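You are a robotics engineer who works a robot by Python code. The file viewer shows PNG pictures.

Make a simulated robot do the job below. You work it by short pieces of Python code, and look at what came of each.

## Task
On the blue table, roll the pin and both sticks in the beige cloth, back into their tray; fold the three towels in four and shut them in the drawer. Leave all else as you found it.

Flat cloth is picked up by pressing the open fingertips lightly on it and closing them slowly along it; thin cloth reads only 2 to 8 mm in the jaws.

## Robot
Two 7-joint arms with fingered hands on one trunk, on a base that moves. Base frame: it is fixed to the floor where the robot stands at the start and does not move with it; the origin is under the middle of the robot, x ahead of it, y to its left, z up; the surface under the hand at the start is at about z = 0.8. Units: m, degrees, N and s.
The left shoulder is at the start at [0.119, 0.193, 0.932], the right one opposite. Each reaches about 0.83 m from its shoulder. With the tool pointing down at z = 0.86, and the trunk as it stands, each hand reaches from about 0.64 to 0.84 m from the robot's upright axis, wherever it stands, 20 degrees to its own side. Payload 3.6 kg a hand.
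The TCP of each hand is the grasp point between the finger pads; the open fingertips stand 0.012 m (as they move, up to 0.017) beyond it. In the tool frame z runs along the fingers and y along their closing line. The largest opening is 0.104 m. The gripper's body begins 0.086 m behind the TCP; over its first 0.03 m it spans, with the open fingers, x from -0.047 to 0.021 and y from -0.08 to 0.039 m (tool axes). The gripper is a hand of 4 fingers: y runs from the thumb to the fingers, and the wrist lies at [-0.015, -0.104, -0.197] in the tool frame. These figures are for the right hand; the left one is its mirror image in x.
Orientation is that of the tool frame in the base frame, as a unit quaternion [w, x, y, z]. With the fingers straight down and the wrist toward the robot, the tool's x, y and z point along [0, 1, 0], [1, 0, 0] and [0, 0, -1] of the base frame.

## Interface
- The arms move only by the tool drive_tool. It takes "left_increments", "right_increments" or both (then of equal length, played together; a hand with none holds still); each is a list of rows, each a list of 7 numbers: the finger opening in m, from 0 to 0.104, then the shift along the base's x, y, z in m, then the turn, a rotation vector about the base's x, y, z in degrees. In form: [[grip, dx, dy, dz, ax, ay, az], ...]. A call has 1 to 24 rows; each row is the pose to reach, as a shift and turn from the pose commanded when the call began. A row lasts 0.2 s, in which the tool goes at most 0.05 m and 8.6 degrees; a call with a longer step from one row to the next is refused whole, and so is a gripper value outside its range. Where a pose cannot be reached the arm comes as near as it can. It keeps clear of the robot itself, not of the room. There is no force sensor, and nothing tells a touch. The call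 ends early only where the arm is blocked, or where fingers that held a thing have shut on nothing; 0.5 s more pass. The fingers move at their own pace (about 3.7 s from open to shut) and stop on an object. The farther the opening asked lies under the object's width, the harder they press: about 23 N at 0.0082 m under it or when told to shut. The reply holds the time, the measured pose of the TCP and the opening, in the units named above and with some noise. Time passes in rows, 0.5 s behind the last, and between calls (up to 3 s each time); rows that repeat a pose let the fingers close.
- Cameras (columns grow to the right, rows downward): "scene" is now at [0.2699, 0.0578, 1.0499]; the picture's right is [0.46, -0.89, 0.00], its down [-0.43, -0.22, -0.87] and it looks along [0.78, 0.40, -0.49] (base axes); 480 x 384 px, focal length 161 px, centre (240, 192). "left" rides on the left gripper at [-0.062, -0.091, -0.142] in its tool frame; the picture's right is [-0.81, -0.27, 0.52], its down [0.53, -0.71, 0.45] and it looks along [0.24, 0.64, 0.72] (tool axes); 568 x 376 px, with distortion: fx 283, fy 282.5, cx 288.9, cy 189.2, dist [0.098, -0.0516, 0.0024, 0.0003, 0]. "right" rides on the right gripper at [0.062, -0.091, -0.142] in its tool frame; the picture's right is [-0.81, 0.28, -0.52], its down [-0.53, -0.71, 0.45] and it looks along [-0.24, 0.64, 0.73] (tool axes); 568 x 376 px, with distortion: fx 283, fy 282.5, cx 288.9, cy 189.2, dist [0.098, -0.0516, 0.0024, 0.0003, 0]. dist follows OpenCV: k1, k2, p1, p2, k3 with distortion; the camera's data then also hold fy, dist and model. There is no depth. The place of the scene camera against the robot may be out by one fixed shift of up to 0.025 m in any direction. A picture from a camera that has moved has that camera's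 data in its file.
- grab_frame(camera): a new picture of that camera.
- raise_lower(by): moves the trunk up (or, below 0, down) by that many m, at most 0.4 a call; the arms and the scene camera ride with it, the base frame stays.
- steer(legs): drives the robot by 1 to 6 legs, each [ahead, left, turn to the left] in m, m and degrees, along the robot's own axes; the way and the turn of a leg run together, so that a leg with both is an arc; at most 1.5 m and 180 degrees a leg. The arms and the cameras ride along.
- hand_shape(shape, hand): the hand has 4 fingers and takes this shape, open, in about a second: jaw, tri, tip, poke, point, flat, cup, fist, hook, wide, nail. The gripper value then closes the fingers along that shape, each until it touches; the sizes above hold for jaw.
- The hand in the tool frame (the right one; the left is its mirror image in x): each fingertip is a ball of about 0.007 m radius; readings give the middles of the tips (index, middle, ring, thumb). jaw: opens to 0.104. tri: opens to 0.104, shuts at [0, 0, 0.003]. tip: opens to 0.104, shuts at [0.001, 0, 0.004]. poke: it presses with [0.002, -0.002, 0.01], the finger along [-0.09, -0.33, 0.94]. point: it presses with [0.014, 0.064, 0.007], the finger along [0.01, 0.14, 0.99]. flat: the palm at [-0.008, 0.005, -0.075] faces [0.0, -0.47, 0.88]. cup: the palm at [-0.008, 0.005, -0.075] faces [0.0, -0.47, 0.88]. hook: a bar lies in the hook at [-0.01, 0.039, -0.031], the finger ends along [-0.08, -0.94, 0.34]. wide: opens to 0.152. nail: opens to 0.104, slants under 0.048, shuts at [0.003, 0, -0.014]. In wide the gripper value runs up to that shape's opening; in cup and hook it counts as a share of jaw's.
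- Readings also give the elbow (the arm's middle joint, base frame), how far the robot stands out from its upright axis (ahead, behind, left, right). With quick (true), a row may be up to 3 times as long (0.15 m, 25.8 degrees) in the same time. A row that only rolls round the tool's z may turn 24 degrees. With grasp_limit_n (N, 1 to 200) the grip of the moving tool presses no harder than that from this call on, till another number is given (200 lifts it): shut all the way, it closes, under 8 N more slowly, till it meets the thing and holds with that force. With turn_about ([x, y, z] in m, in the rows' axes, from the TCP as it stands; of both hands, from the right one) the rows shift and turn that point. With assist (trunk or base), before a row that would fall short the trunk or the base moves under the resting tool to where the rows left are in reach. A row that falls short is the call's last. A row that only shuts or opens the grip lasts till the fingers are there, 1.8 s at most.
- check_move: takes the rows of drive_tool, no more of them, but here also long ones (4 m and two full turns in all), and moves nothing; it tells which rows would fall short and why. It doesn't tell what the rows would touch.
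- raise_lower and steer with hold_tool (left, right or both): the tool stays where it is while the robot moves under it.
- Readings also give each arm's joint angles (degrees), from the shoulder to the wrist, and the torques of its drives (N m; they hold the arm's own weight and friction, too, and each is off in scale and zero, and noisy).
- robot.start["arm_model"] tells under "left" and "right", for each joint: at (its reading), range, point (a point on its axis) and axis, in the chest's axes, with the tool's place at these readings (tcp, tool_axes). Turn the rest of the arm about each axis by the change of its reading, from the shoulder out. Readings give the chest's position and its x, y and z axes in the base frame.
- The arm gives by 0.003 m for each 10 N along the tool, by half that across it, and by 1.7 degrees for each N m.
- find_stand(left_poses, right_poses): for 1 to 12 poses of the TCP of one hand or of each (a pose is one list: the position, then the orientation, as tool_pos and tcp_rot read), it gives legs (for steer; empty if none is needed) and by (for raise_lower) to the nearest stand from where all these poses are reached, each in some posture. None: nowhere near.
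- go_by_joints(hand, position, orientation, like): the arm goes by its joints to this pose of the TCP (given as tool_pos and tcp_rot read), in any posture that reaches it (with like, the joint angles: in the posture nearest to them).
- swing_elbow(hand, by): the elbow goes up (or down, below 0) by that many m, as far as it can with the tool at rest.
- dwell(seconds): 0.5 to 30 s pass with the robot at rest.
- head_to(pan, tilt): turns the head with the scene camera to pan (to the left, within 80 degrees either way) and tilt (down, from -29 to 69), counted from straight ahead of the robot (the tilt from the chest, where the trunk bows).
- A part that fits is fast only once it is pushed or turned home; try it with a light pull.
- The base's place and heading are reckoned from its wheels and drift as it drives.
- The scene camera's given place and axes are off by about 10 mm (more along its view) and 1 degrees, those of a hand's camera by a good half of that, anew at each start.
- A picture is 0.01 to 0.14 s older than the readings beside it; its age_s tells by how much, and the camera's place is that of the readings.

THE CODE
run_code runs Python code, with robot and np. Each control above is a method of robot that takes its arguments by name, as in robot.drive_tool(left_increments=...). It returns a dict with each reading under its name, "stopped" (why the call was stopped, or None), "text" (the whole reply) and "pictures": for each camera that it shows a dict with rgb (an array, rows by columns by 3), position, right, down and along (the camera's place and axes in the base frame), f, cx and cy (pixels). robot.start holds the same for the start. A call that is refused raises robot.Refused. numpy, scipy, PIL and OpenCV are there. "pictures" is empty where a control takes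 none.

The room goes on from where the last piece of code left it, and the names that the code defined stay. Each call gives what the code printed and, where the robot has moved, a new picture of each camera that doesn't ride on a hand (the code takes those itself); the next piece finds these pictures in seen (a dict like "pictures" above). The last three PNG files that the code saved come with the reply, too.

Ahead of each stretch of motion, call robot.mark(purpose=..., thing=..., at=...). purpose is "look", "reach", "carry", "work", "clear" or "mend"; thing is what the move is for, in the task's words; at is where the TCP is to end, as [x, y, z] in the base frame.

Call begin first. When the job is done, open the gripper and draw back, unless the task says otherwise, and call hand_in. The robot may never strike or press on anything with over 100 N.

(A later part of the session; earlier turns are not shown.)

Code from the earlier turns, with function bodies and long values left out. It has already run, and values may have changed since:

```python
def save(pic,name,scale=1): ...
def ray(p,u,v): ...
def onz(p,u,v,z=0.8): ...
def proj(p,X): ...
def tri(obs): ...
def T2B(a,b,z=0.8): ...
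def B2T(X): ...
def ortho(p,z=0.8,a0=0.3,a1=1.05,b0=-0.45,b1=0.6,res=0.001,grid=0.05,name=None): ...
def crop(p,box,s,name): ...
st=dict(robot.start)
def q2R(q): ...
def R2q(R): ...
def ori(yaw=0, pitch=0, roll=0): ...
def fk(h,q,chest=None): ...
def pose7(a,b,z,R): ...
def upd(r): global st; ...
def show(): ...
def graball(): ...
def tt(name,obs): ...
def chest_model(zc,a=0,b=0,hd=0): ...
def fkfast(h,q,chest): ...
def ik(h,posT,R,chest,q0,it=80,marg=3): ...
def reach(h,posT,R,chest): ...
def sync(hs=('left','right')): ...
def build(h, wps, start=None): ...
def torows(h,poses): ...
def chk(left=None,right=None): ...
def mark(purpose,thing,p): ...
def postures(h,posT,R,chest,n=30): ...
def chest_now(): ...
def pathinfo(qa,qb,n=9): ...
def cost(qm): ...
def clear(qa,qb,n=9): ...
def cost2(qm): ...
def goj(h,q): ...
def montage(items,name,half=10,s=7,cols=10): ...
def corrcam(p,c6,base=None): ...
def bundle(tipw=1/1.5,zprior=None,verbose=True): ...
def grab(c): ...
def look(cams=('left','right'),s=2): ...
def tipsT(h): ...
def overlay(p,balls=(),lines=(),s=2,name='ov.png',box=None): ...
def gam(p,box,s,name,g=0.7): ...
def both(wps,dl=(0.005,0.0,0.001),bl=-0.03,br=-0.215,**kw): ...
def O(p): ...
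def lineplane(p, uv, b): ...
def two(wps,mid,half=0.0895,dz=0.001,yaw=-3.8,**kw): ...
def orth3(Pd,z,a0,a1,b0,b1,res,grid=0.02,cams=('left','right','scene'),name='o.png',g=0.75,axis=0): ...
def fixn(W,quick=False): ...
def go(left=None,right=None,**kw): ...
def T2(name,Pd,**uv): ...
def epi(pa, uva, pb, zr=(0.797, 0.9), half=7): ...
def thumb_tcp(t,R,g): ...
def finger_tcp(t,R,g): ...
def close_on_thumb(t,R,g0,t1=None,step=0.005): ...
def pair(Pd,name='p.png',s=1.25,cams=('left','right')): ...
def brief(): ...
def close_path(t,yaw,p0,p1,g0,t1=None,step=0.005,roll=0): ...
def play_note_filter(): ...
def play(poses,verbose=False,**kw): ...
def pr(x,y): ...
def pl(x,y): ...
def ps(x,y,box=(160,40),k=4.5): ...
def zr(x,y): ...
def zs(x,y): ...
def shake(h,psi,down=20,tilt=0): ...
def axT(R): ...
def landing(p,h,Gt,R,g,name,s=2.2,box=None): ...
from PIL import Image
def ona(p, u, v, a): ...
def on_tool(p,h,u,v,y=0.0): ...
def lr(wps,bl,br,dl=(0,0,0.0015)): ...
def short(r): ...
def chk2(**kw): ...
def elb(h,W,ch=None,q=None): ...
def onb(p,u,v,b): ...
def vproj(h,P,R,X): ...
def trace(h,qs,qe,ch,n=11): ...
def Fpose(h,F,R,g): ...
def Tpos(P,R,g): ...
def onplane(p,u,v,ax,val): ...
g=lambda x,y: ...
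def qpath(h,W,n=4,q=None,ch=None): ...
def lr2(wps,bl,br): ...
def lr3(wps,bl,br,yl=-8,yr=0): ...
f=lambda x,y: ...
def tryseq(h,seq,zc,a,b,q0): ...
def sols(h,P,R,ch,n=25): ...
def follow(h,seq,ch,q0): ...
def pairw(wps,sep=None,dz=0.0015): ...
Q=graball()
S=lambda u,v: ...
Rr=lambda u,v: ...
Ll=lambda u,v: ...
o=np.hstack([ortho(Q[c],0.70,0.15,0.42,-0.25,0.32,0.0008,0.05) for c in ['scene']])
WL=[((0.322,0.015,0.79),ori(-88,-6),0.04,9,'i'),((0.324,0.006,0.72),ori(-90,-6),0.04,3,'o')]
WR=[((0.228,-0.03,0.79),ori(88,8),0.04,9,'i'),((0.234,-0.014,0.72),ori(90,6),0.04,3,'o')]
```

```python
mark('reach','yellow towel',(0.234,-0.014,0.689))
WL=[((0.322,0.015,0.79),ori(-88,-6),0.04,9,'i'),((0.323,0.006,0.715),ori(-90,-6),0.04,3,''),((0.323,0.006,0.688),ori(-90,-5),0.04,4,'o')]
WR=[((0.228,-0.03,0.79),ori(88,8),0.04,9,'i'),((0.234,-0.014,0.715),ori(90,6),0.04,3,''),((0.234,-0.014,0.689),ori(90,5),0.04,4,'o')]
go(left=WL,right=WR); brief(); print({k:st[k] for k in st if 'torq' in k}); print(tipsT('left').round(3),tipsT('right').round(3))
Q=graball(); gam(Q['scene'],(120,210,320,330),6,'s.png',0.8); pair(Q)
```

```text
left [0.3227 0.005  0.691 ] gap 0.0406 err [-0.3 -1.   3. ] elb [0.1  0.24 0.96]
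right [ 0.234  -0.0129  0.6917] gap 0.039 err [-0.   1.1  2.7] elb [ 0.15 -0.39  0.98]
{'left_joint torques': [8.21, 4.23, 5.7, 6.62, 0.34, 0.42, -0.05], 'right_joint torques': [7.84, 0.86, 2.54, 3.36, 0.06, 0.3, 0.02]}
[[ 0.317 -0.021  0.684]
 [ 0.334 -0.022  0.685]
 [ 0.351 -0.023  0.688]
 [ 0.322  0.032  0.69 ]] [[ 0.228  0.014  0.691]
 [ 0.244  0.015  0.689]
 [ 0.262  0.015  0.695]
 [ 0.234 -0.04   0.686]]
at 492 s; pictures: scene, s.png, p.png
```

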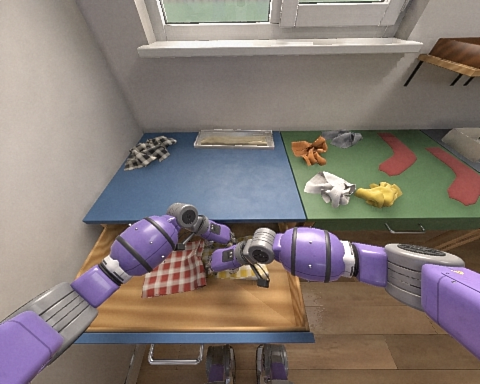

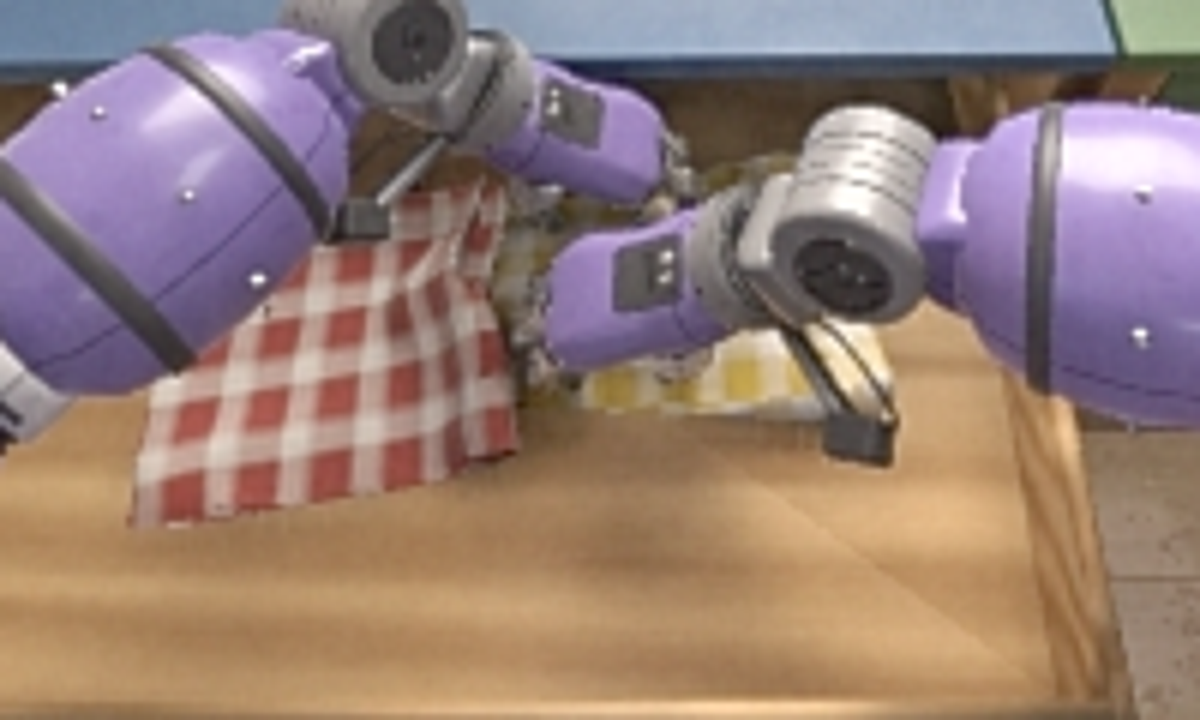

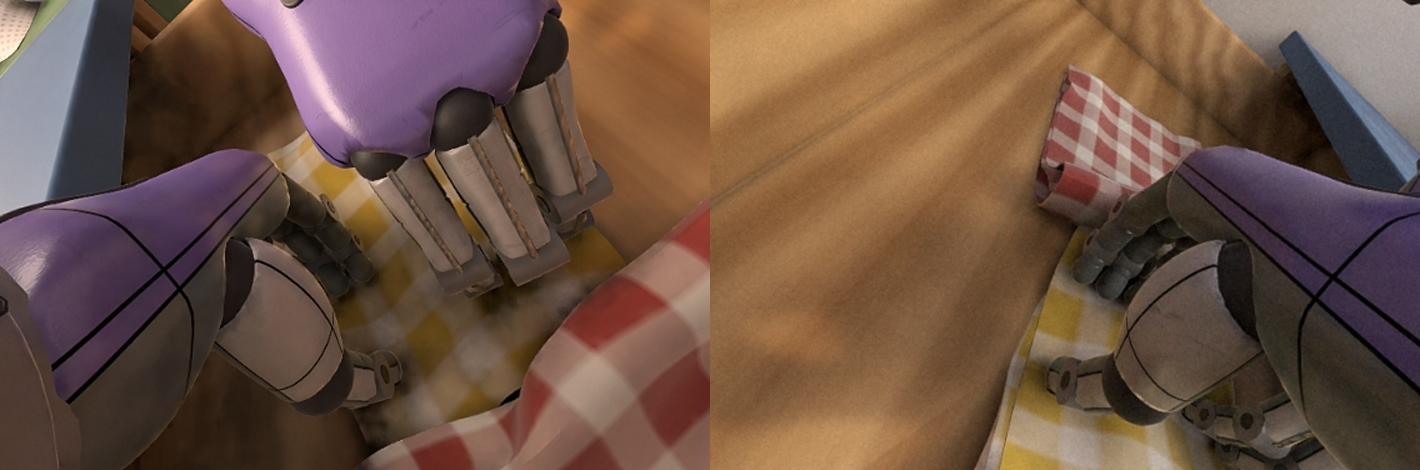

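```python
mark('work','yellow towel',(0.203,-0.06,0.689))
WL=[((0.313,-0.058,0.688),ori(-90,-5),0.04,7,'io'),((0.311,-0.054,0.712),ori(-90,-3),0.04,2,'i'),((0.305,-0.035,0.73),ori(-90,0),0.04,2,'o')]
WR=[((0.203,-0.060,0.689),ori(90,5),0.04,7,'io'),((0.203,-0.056,0.712),ori(90,3),0.04,2,'i'),((0.203,-0.037,0.73),ori(90,0),0.04,2,'o')]
go(left=WL,right=WR); brief()
Q=graball(); gam(Q['scene'],(120,210,320,330),6,'s.png',0.8); gam(Q['right'],(100,50,568,376),2.8,'r.png',0.6); gam(Q['left'],(100,50,568,376),2.8,'l.png',0.6)
```

```text
left [ 0.3047 -0.0357  0.7327] gap 0.0403 err [-0.3 -0.7  2.7] elb [0.09 0.24 0.95]
right [ 0.203  -0.0369  0.7319] gap 0.0413 err [0.  0.1 1.9] elb [ 0.14 -0.42  0.98]
at 495 s; pictures: scene, s.png, r.png, l.png
```

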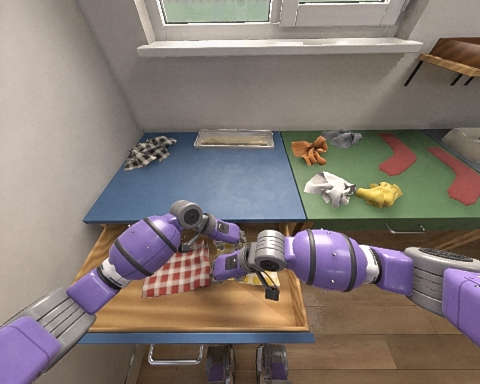

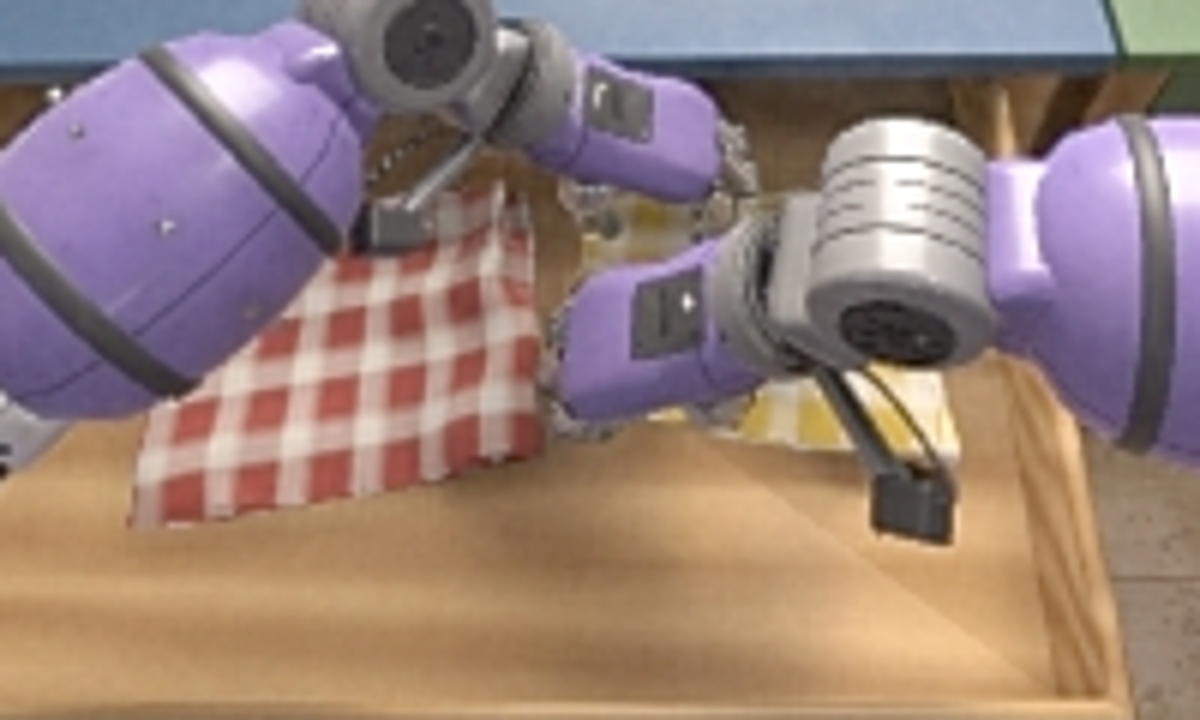

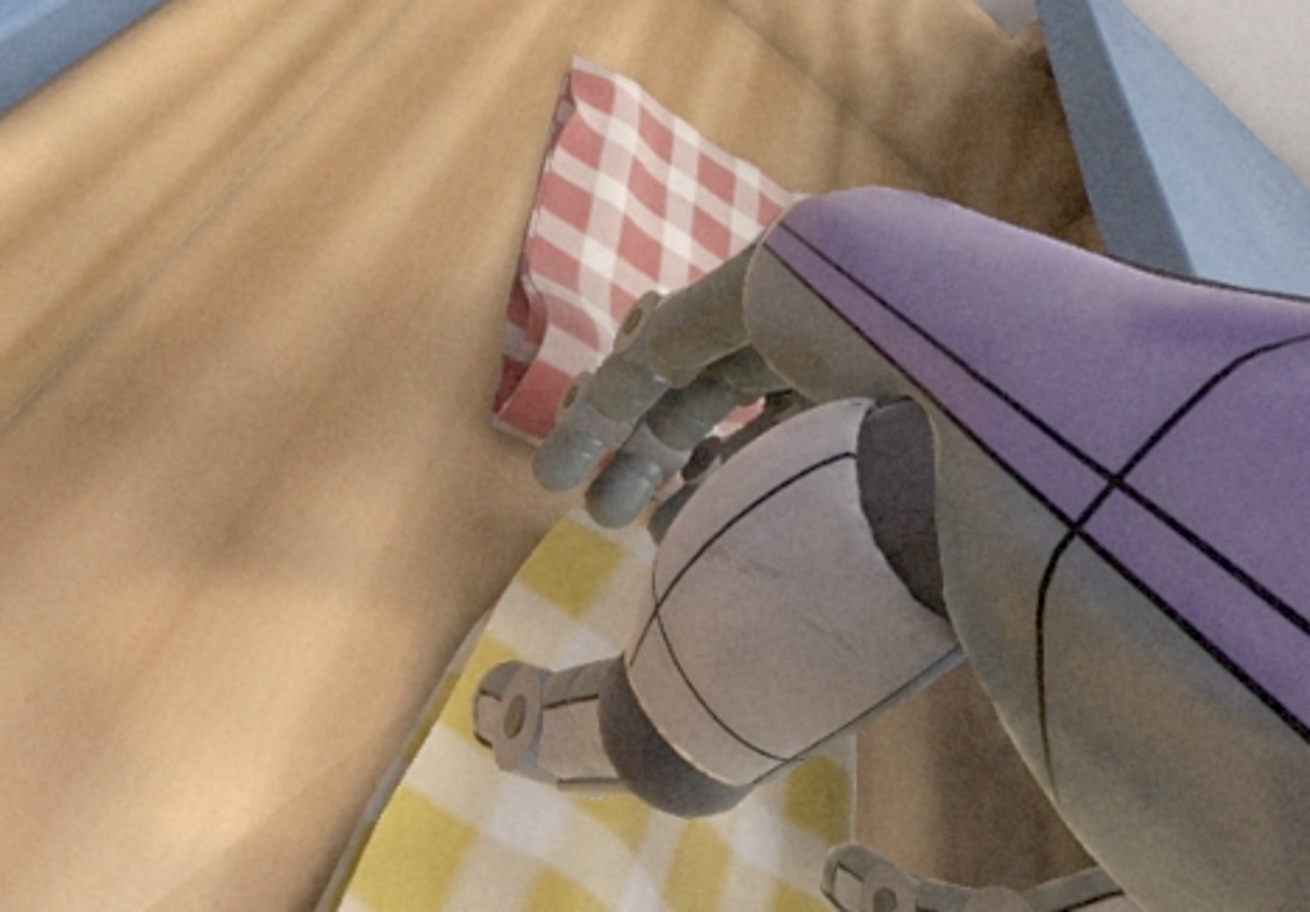

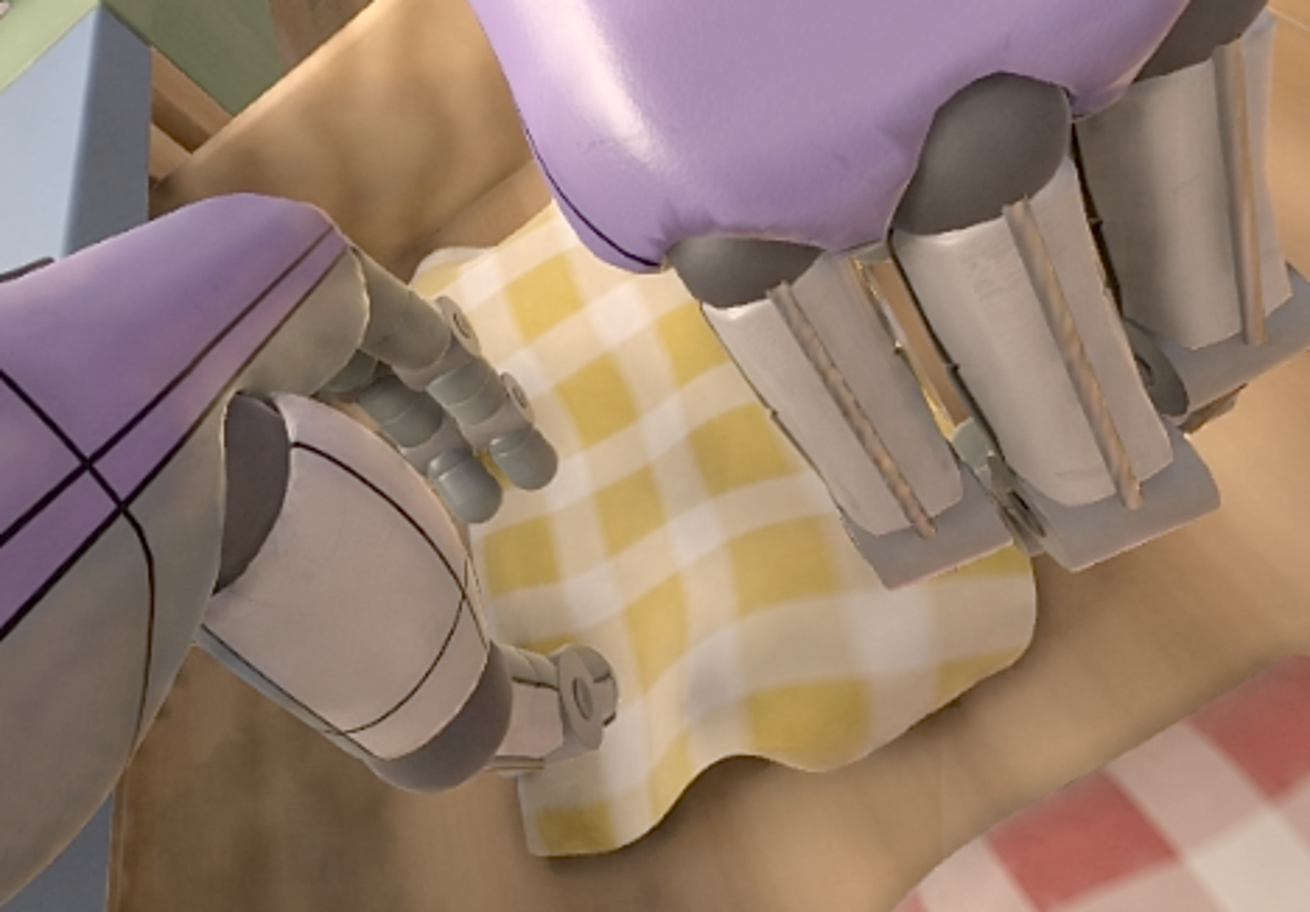

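```python
L_=lambda u,v:(Q['left'],100+u/2.8,50+v/2.8); R_=lambda u,v:(Q['right'],100+u/2.8,50+v/2.8)
for nm,pt,z in [('far end',L_(532,853),0.683),('far mid',L_(640,840),0.685),('arch',L_(740,757),0.70),('near mid',L_(830,770),0.687),('near end',L_(1025,655),0.687),('near edge',L_(1030,570),0.69),('red',L_(960,860),0.685),('red',L_(1300,655),0.685),('R near end',R_(575,510),0.687),('R near edge',R_(500,595),0.69),('R far edge',R_(857,800),0.683),('red near',R_(495,425),0.683)]:
    print(nm,B2T(onz(*pt,z)).round(3))
tt('near end',[L_(1028,650),R_(575,510)])
```

```text
far end [0.349 0.004 0.683]
far mid [0.32  0.011 0.685]
arch [0.287 0.009 0.7  ]
near mid [0.274 0.015 0.687]
near end [0.23  0.01  0.687]
near edge [ 0.219 -0.002  0.69 ]
red [0.26  0.036 0.685]
red [0.193 0.027 0.685]
R near end [0.225 0.012 0.687]
R near edge [ 0.209 -0.025  0.69 ]
R far edge [ 0.343 -0.021  0.683]
red near [0.193 0.027 0.683]
near end [0.2265 0.0109 0.6876] [0.0024 0.0024]
at 495 s; pictures: none, as the robot has not moved
```

```python
mark('reach','yellow towel',(0.234,-0.005,0.686))
WL=[((0.322,-0.008,0.712),ori(-90,3),0.036,3,'i'),((0.322,-0.008,0.6855),ori(-90,3),0.036,4,'o')]
WR=[((0.235,-0.006,0.712),ori(90,-3),0.036,3,'i'),((0.235,-0.006,0.687),ori(90,-3),0.036,4,'o')]
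go(left=WL,right=WR); brief(); print(tipsT('left').round(3),tipsT('right').round(3))
Q=graball(); gam(Q['right'],(200,120,500,376),4,'r.png',0.55); gam(Q['left'],(200,120,568,376),3.5,'l.png',0.55)
```

```text
left [ 0.3217 -0.0081  0.6884] gap 0.0365 err [-0.3 -0.1  2.9] elb [0.09 0.24 0.95]
right [ 0.2349 -0.0053  0.6886] gap 0.0362 err [-0.1  0.7  1.6] elb [ 0.16 -0.36  0.97]
[[ 0.316 -0.033  0.685]
 [ 0.333 -0.034  0.686]
 [ 0.35  -0.034  0.69 ]
 [ 0.322  0.018  0.685]] [[ 0.228  0.02   0.684]
 [ 0.246  0.02   0.683]
 [ 0.262  0.021  0.687]
 [ 0.235 -0.031  0.687]]
at 497 s; pictures: scene, r.png, l.png
```

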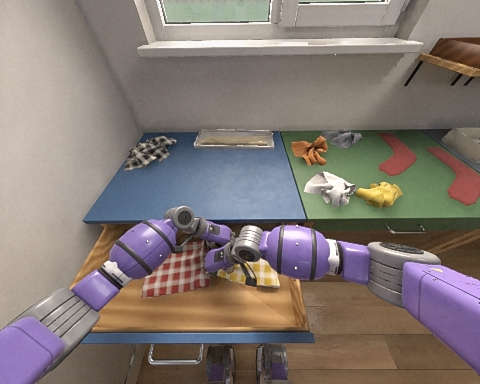

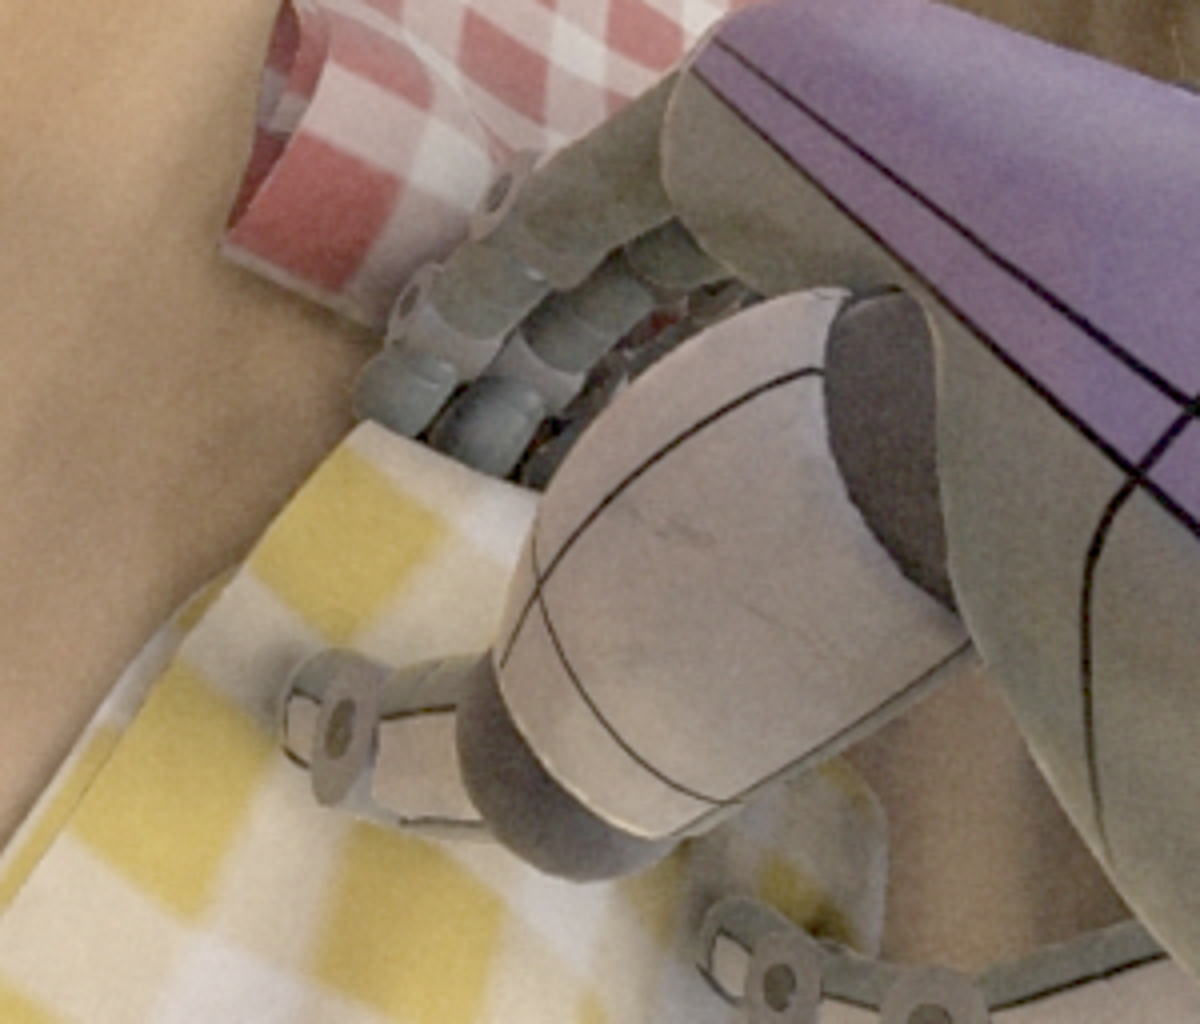

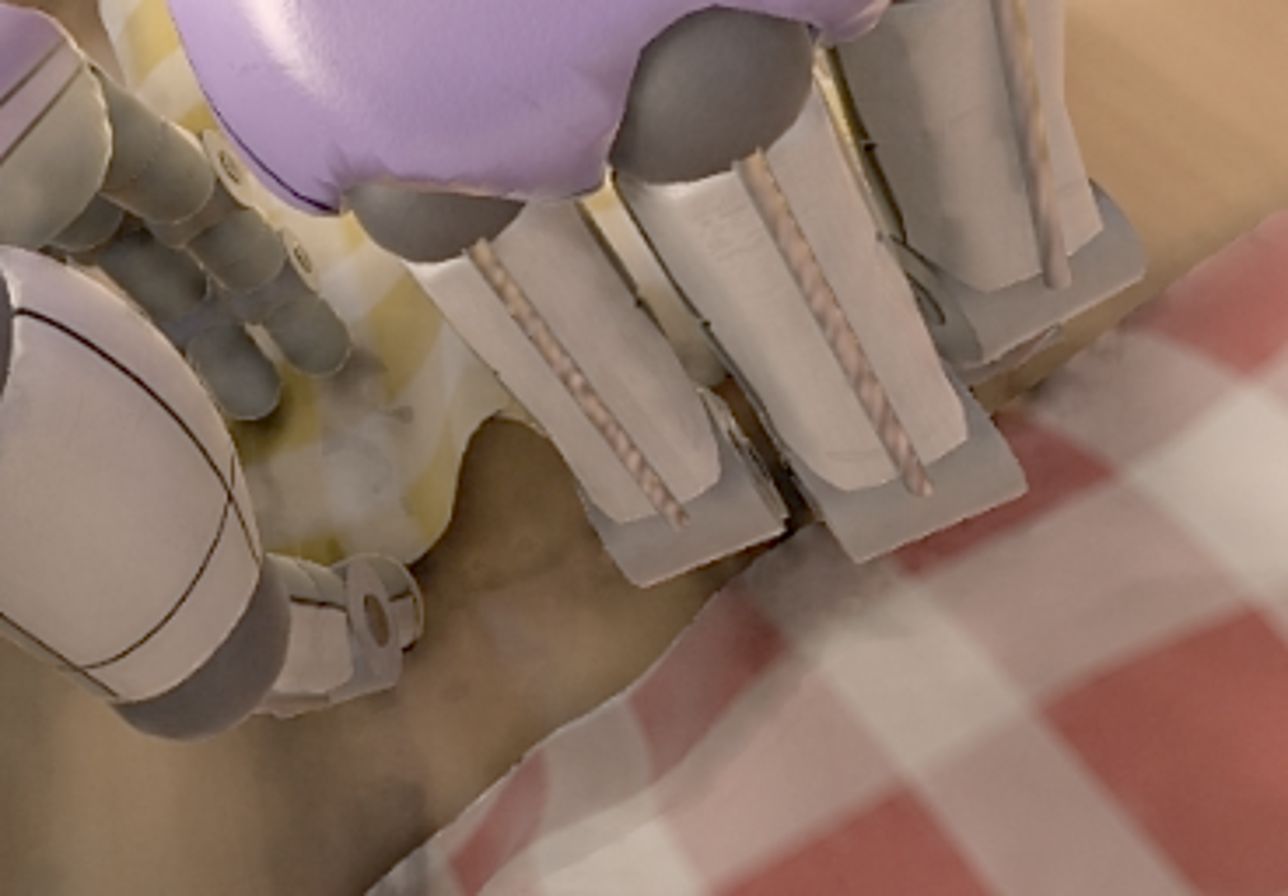

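```python
mark('reach','yellow towel',(0.235,-0.008,0.687))
WL=[((0.322,-0.010,0.6853),ori(-90,3),0.0,8,'g'),((0.322,-0.010,0.6853),None,0.0,3,'')]
WR=[((0.235,-0.008,0.6868),ori(90,-3),0.0,8,'g'),((0.235,-0.008,0.6868),None,0.0,3,'')]
go(left=WL,right=WR,grasp_limit_n=14); brief()
mark('carry','yellow towel',(0.21,-0.03,0.75))
WL=[((0.320,-0.012,0.705),ori(-90,3),0.0,2,'i'),((0.315,-0.03,0.75),ori(-90,5),0.0,3,'o')]
WR=[((0.228,-0.011,0.706),ori(90,-3),0.0,2,'i'),((0.210,-0.03,0.751),ori(90,-5),0.0,3,'o')]
go(left=WL,right=WR); brief()
Q=graball(); gam(Q['scene'],(120,210,320,330),6,'s.png',0.8); gam(Q['right'],(100,100,568,376),2.8,'r.png',0.6); gam(Q['left'],(100,100,568,376),2.8,'l.png',0.6)
```

```text
left [ 0.3218 -0.0105  0.6893] gap 0.009 err [-0.2 -0.5  4. ] elb [0.09 0.23 0.95]
right [ 0.2349 -0.0074  0.6892] gap 0.0102 err [-0.1  0.6  2.4] elb [ 0.16 -0.36  0.97]
left [ 0.3131 -0.0305  0.7523] gap 0.0061 err [-1.9 -0.5  2.3] elb [0.09 0.25 0.96]
right [ 0.2113 -0.0305  0.7525] gap 0.0096 err [ 1.3 -0.5  1.5] elb [ 0.16 -0.4   0.99]
at 502 s; pictures: scene, s.png, r.png, l.png
```

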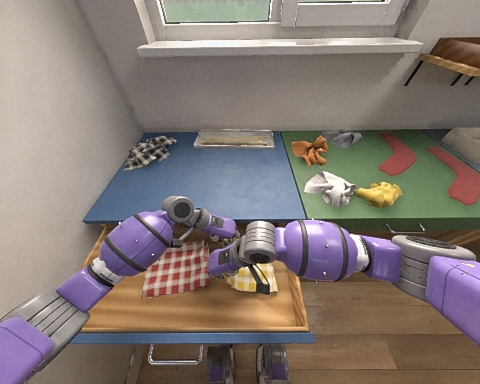

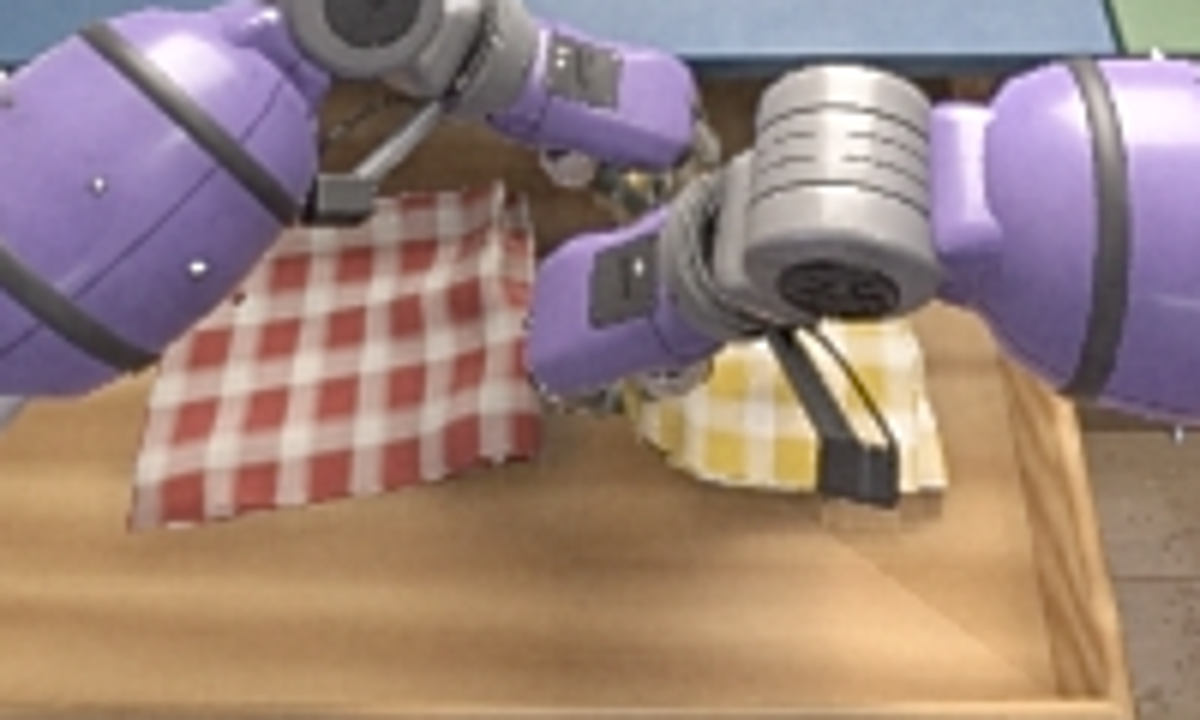

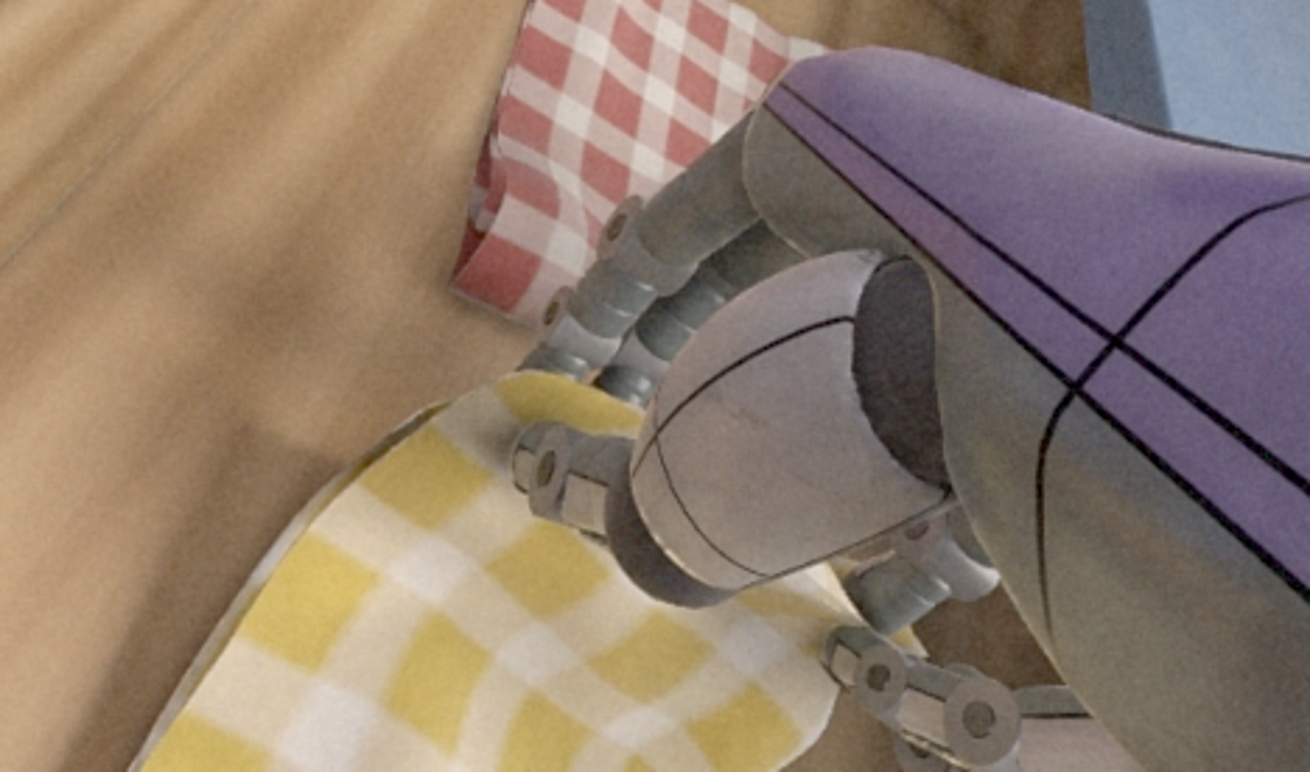

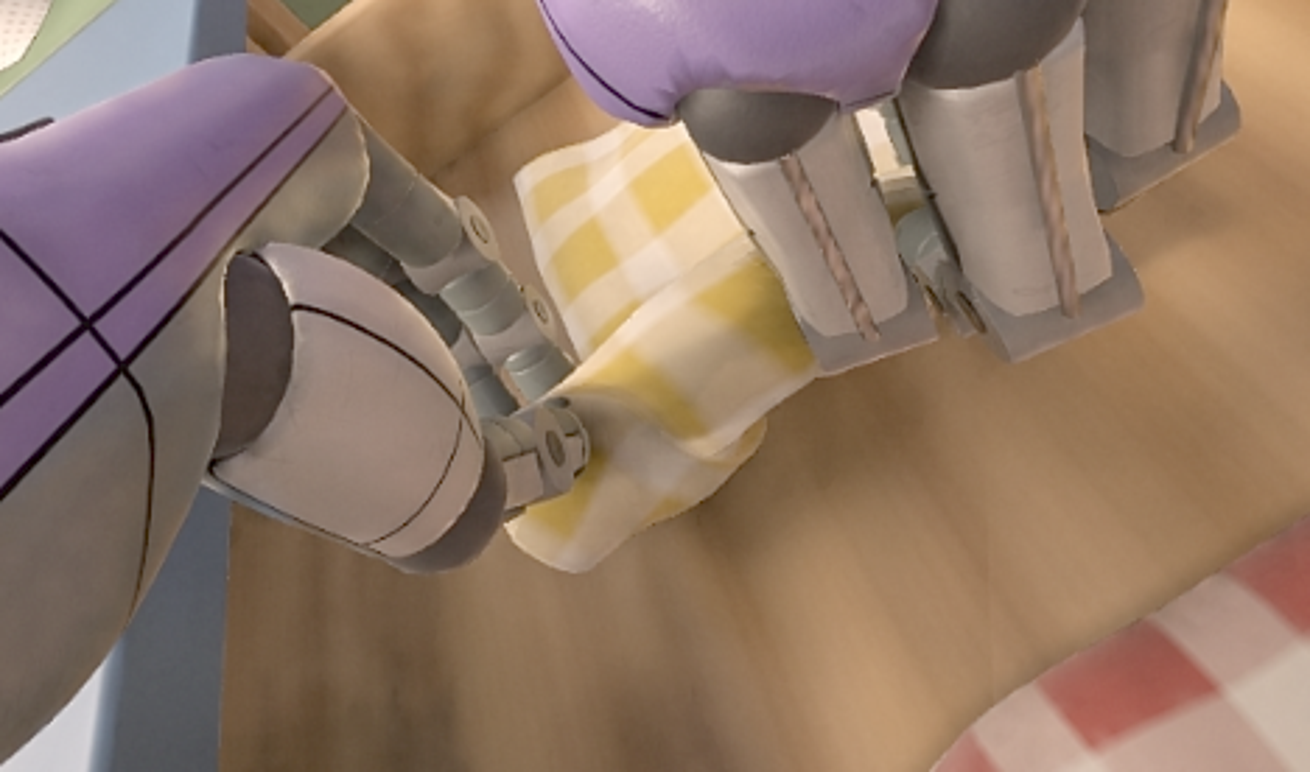

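```python
SEP=0.100
mark('carry','yellow towel',(0.21,-0.16,0.93))
W=pairw([(0.212,-0.07,0.82,-6,0.0,3,'i'),(0.212,-0.16,0.93,-8,0.0,5,'o')],dz=0)
for h in W: print(elb(h,W[h]))
go(**W); brief()
Q=graball(); gam(Q['scene'],(160,180,360,340),5,'s.png',0.8); gam(Q['right'],(100,100,568,376),2.8,'r.png',0.6); gam(Q['left'],(100,100,568,376),2.8,'l.png',0.6)
```

```text
[(0.0, 0.24, 105), (0.0, 0.18, 110)]
[(0.0, -0.44, 123), (0.0, -0.51, 139)]
left [ 0.3114 -0.1608  0.9325] gap 0.0061 err [-0.6 -0.8  2.5] elb [0.17 0.18 0.98]
right [ 0.2121 -0.1601  0.9308] gap 0.0096 err [ 0.1 -0.1  0.8] elb [ 0.16 -0.51  1.1 ]
at 504 s; pictures: scene, s.png, r.png, l.png
```

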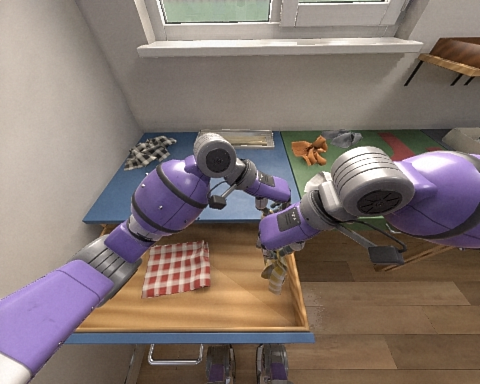

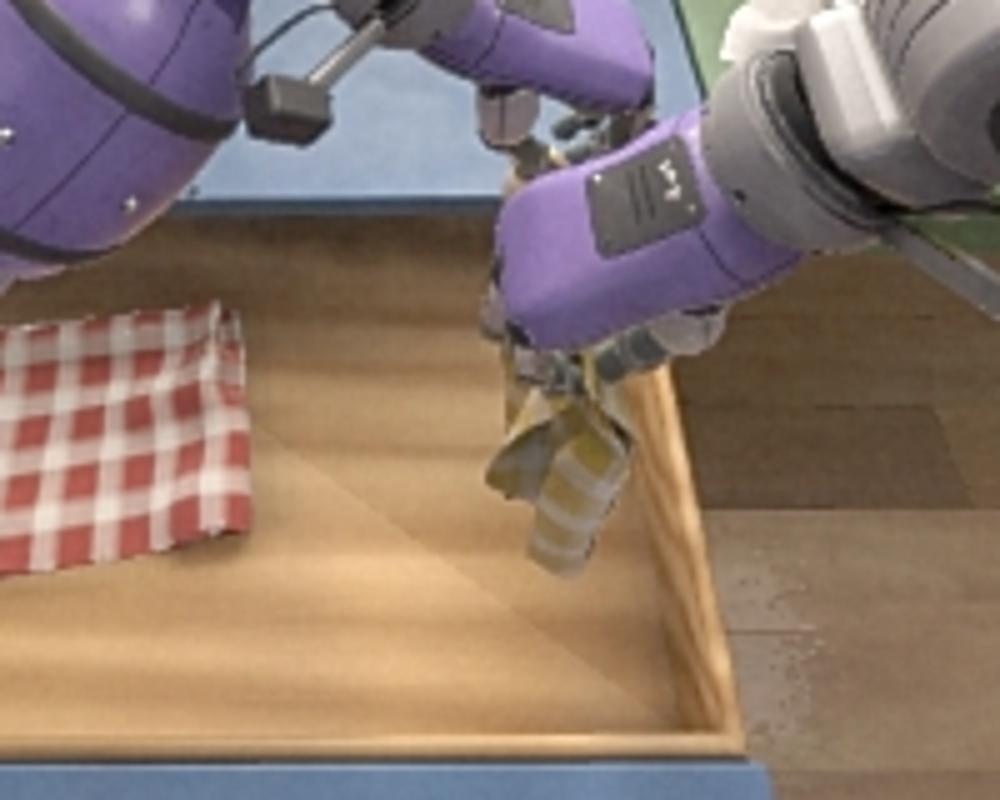

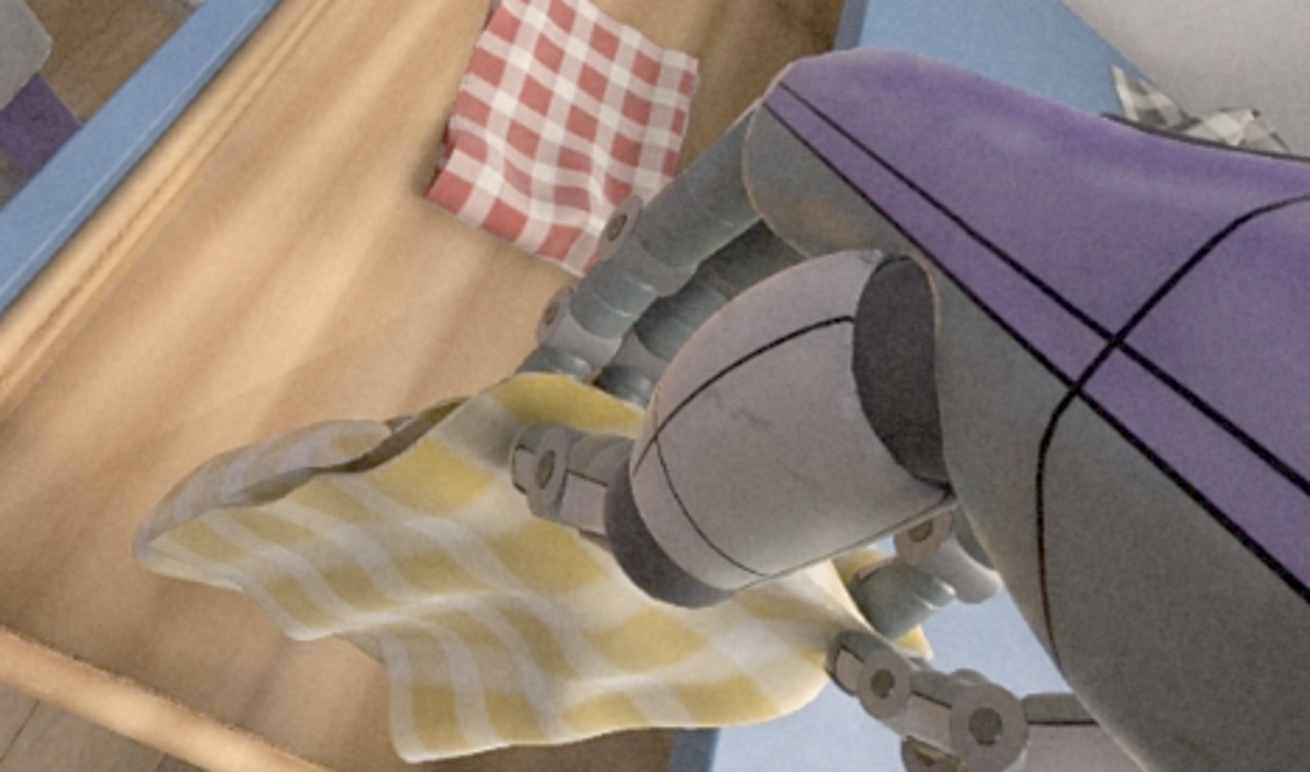

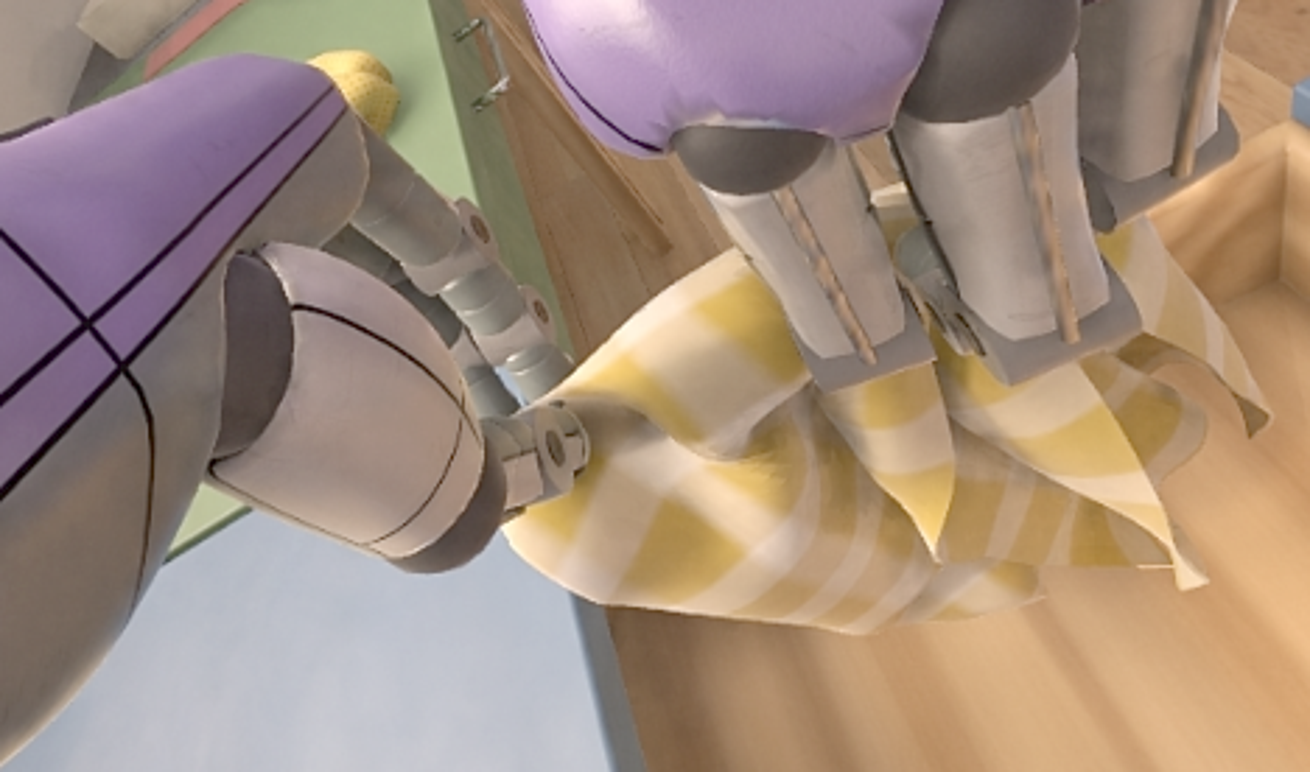

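```python
gam(Q['scene'],(245,240,300,300),16,'s.png',0.6)
gam(Q['left'],(330,180,568,340),6,'l.png',0.7)
L_=lambda u,v:(Q['left'],100+u/2.8,100+v/2.8); R_=lambda u,v:(Q['right'],100+u/2.8,100+v/2.8); S=lambda u,v:(Q['scene'],160+u/5,180+v/5)
for nm,l in dict(f1=L_(937,560),f2=L_(1205,583),f2b=L_(1178,590),f3=L_(1250,437),f3b=L_(1272,418),far=L_(1043,598)).items():
    print(nm,[B2T(onz(*l,z)).round(3) for z in (0.85,0.78,0.74)])
for nm,l in dict(A=S(485,480),A2=S(510,500),B=S(530,555),C=S(578,577),D=S(510,430)).items():
    print(nm,[B2T(onz(*l,z)).round(3) for z in (0.85,0.78,0.74)])
```

```text
f1 [array([ 0.257, -0.131,  0.85 ]), array([ 0.26 , -0.155,  0.78 ]), array([ 0.262, -0.169,  0.74 ])]
f2 [array([ 0.215, -0.108,  0.85 ]), array([ 0.205, -0.124,  0.78 ]), array([ 0.199, -0.134,  0.74 ])]
f2b [array([ 0.22 , -0.108,  0.85 ]), array([ 0.211, -0.125,  0.78 ]), array([ 0.206, -0.135,  0.74 ])]
f3 [array([ 0.189, -0.128,  0.85 ]), array([ 0.171, -0.152,  0.78 ]), array([ 0.16 , -0.165,  0.74 ])]
f3b [array([ 0.184, -0.13 ,  0.85 ]), array([ 0.163, -0.154,  0.78 ]), array([ 0.151, -0.167,  0.74 ])]
far [array([ 0.242, -0.116,  0.85 ]), array([ 0.24 , -0.135,  0.78 ]), array([ 0.24 , -0.146,  0.74 ])]
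A [array([ 0.186, -0.116,  0.85 ]), array([ 0.202, -0.122,  0.78 ]), array([ 0.211, -0.125,  0.74 ])]
A2 [array([ 0.177, -0.128,  0.85 ]), array([ 0.192, -0.135,  0.78 ]), array([ 0.2 , -0.14,  0.74])]
B [array([ 0.154, -0.135,  0.85 ]), array([ 0.165, -0.143,  0.78 ]), array([ 0.171, -0.148,  0.74 ])]
C [array([ 0.145, -0.156,  0.85 ]), array([ 0.154, -0.168,  0.78 ]), array([ 0.159, -0.175,  0.74 ])]
D [array([ 0.21 , -0.131,  0.85 ]), array([ 0.229, -0.139,  0.78 ]), array([ 0.24 , -0.144,  0.74 ])]
at 504 s; pictures: s.png, l.png
```

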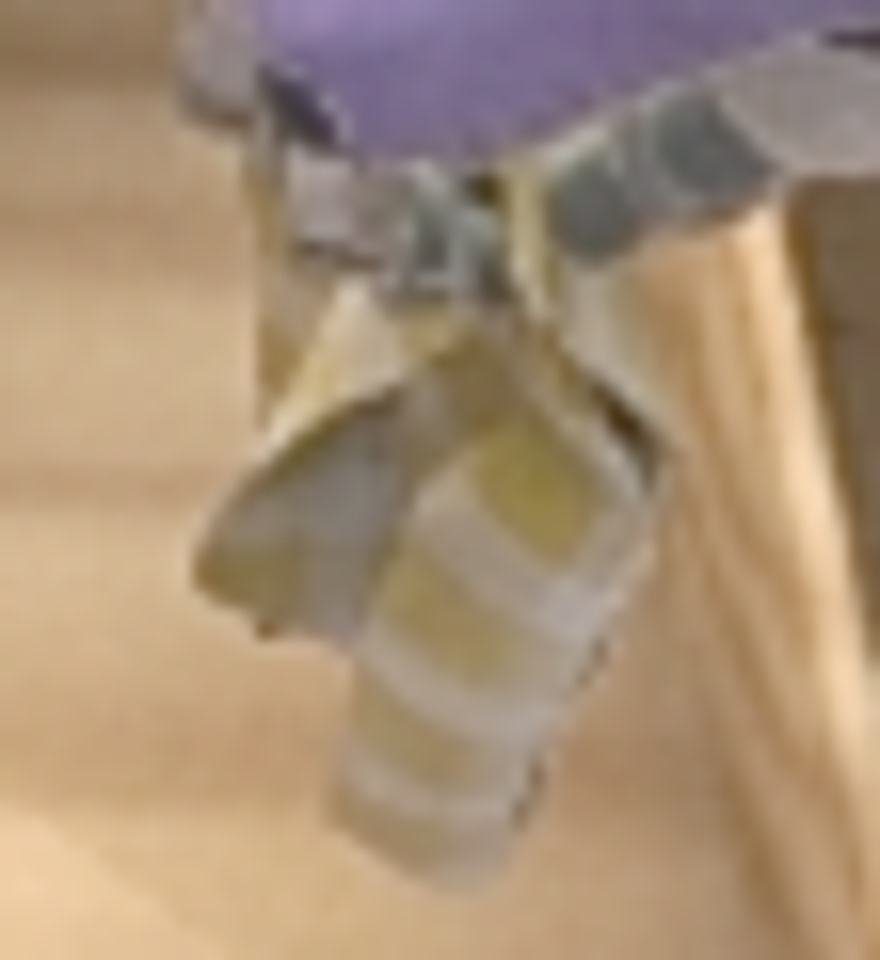

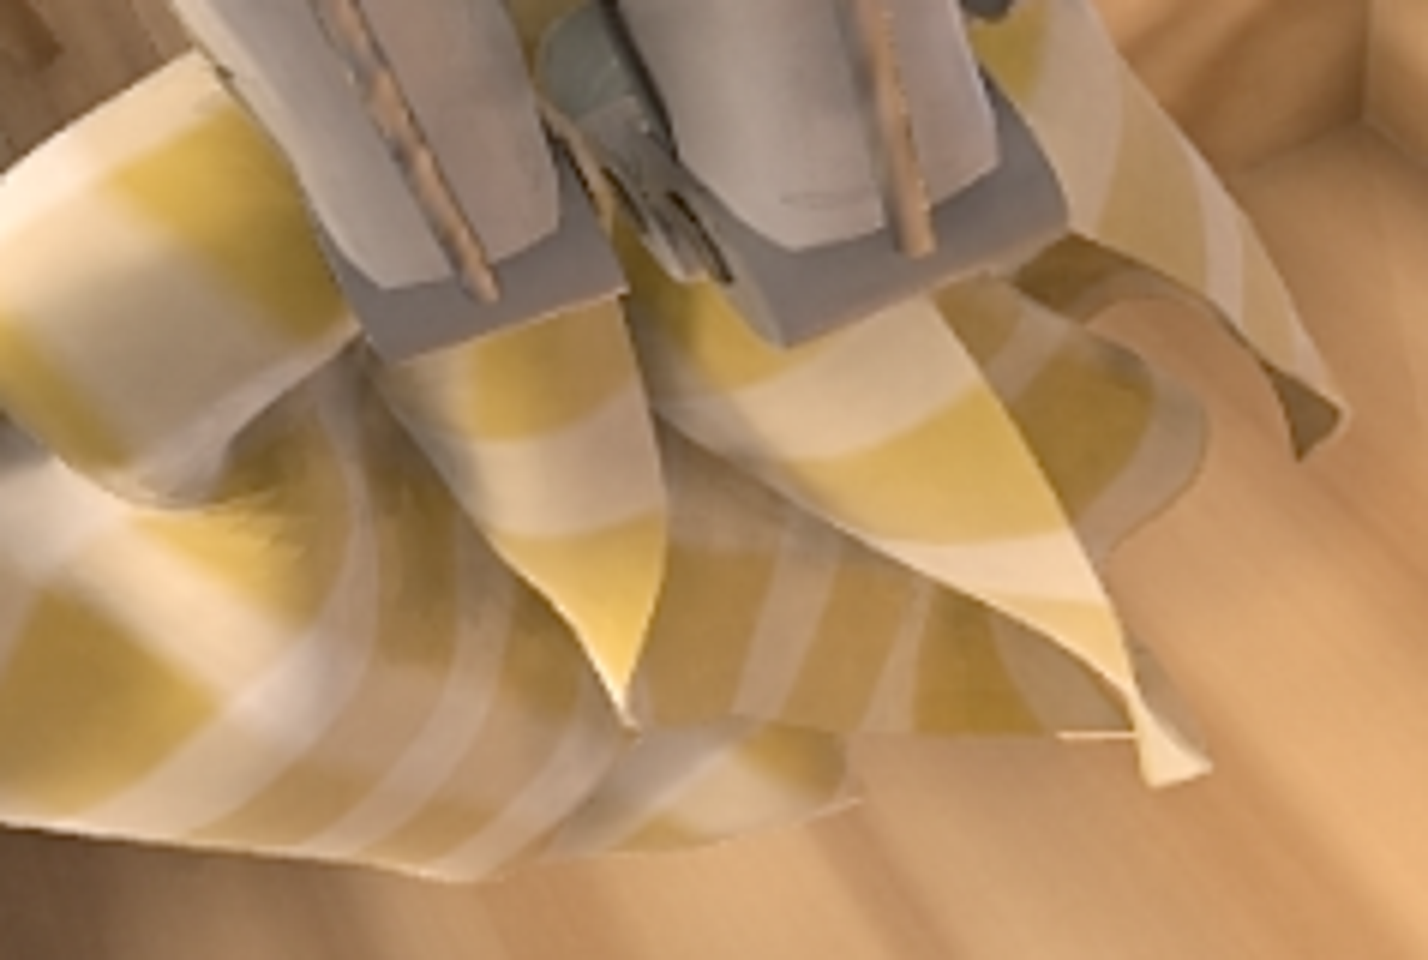

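```python
mark('carry','yellow towel',(0.21,-0.035,0.822))
W=pairw([(0.21,-0.05,0.93,0,0.0,3,'i'),(0.21,0.085,0.91,12,0.0,4,''),(0.21,0.105,0.882,16,0.0,2,''),(0.21,0.065,0.866,17,0.0,1,''),(0.21,0.02,0.85,17,0.0,2,''),(0.21,-0.035,0.822,16,0.0,3,'o')],dz=0)
for h in W: print(elb(h,W[h]))
go(**W); brief()
Q=graball(); gam(Q['scene'],(140,200,320,330),6,'s.png',0.8); gam(Q['right'],(100,100,568,376),2.8,'r.png',0.6); gam(Q['left'],(100,100,568,376),2.8,'l.png',0.6)
```

```text
[(0.0, 0.25, 117), (0.0, 0.32, 117), (0.0, 0.32, 115), (0.0, 0.3, 115), (0.0, 0.27, 113), (0.0, 0.23, 108)]
[(0.0, -0.44, 133), (0.0, -0.34, 118), (0.0, -0.33, 113), (0.0, -0.38, 117), (0.0, -0.42, 120), (0.0, -0.47, 120)]
left [ 0.309  -0.0355  0.8243] gap 0.0061 err [-1.  -0.5  2.3] elb [0.14 0.23 0.98]
right [ 0.2099 -0.0353  0.8231] gap 0.0096 err [-0.1 -0.3  1.1] elb [ 0.14 -0.47  1.02]
at 509 s; pictures: scene, s.png, r.png, l.png
```

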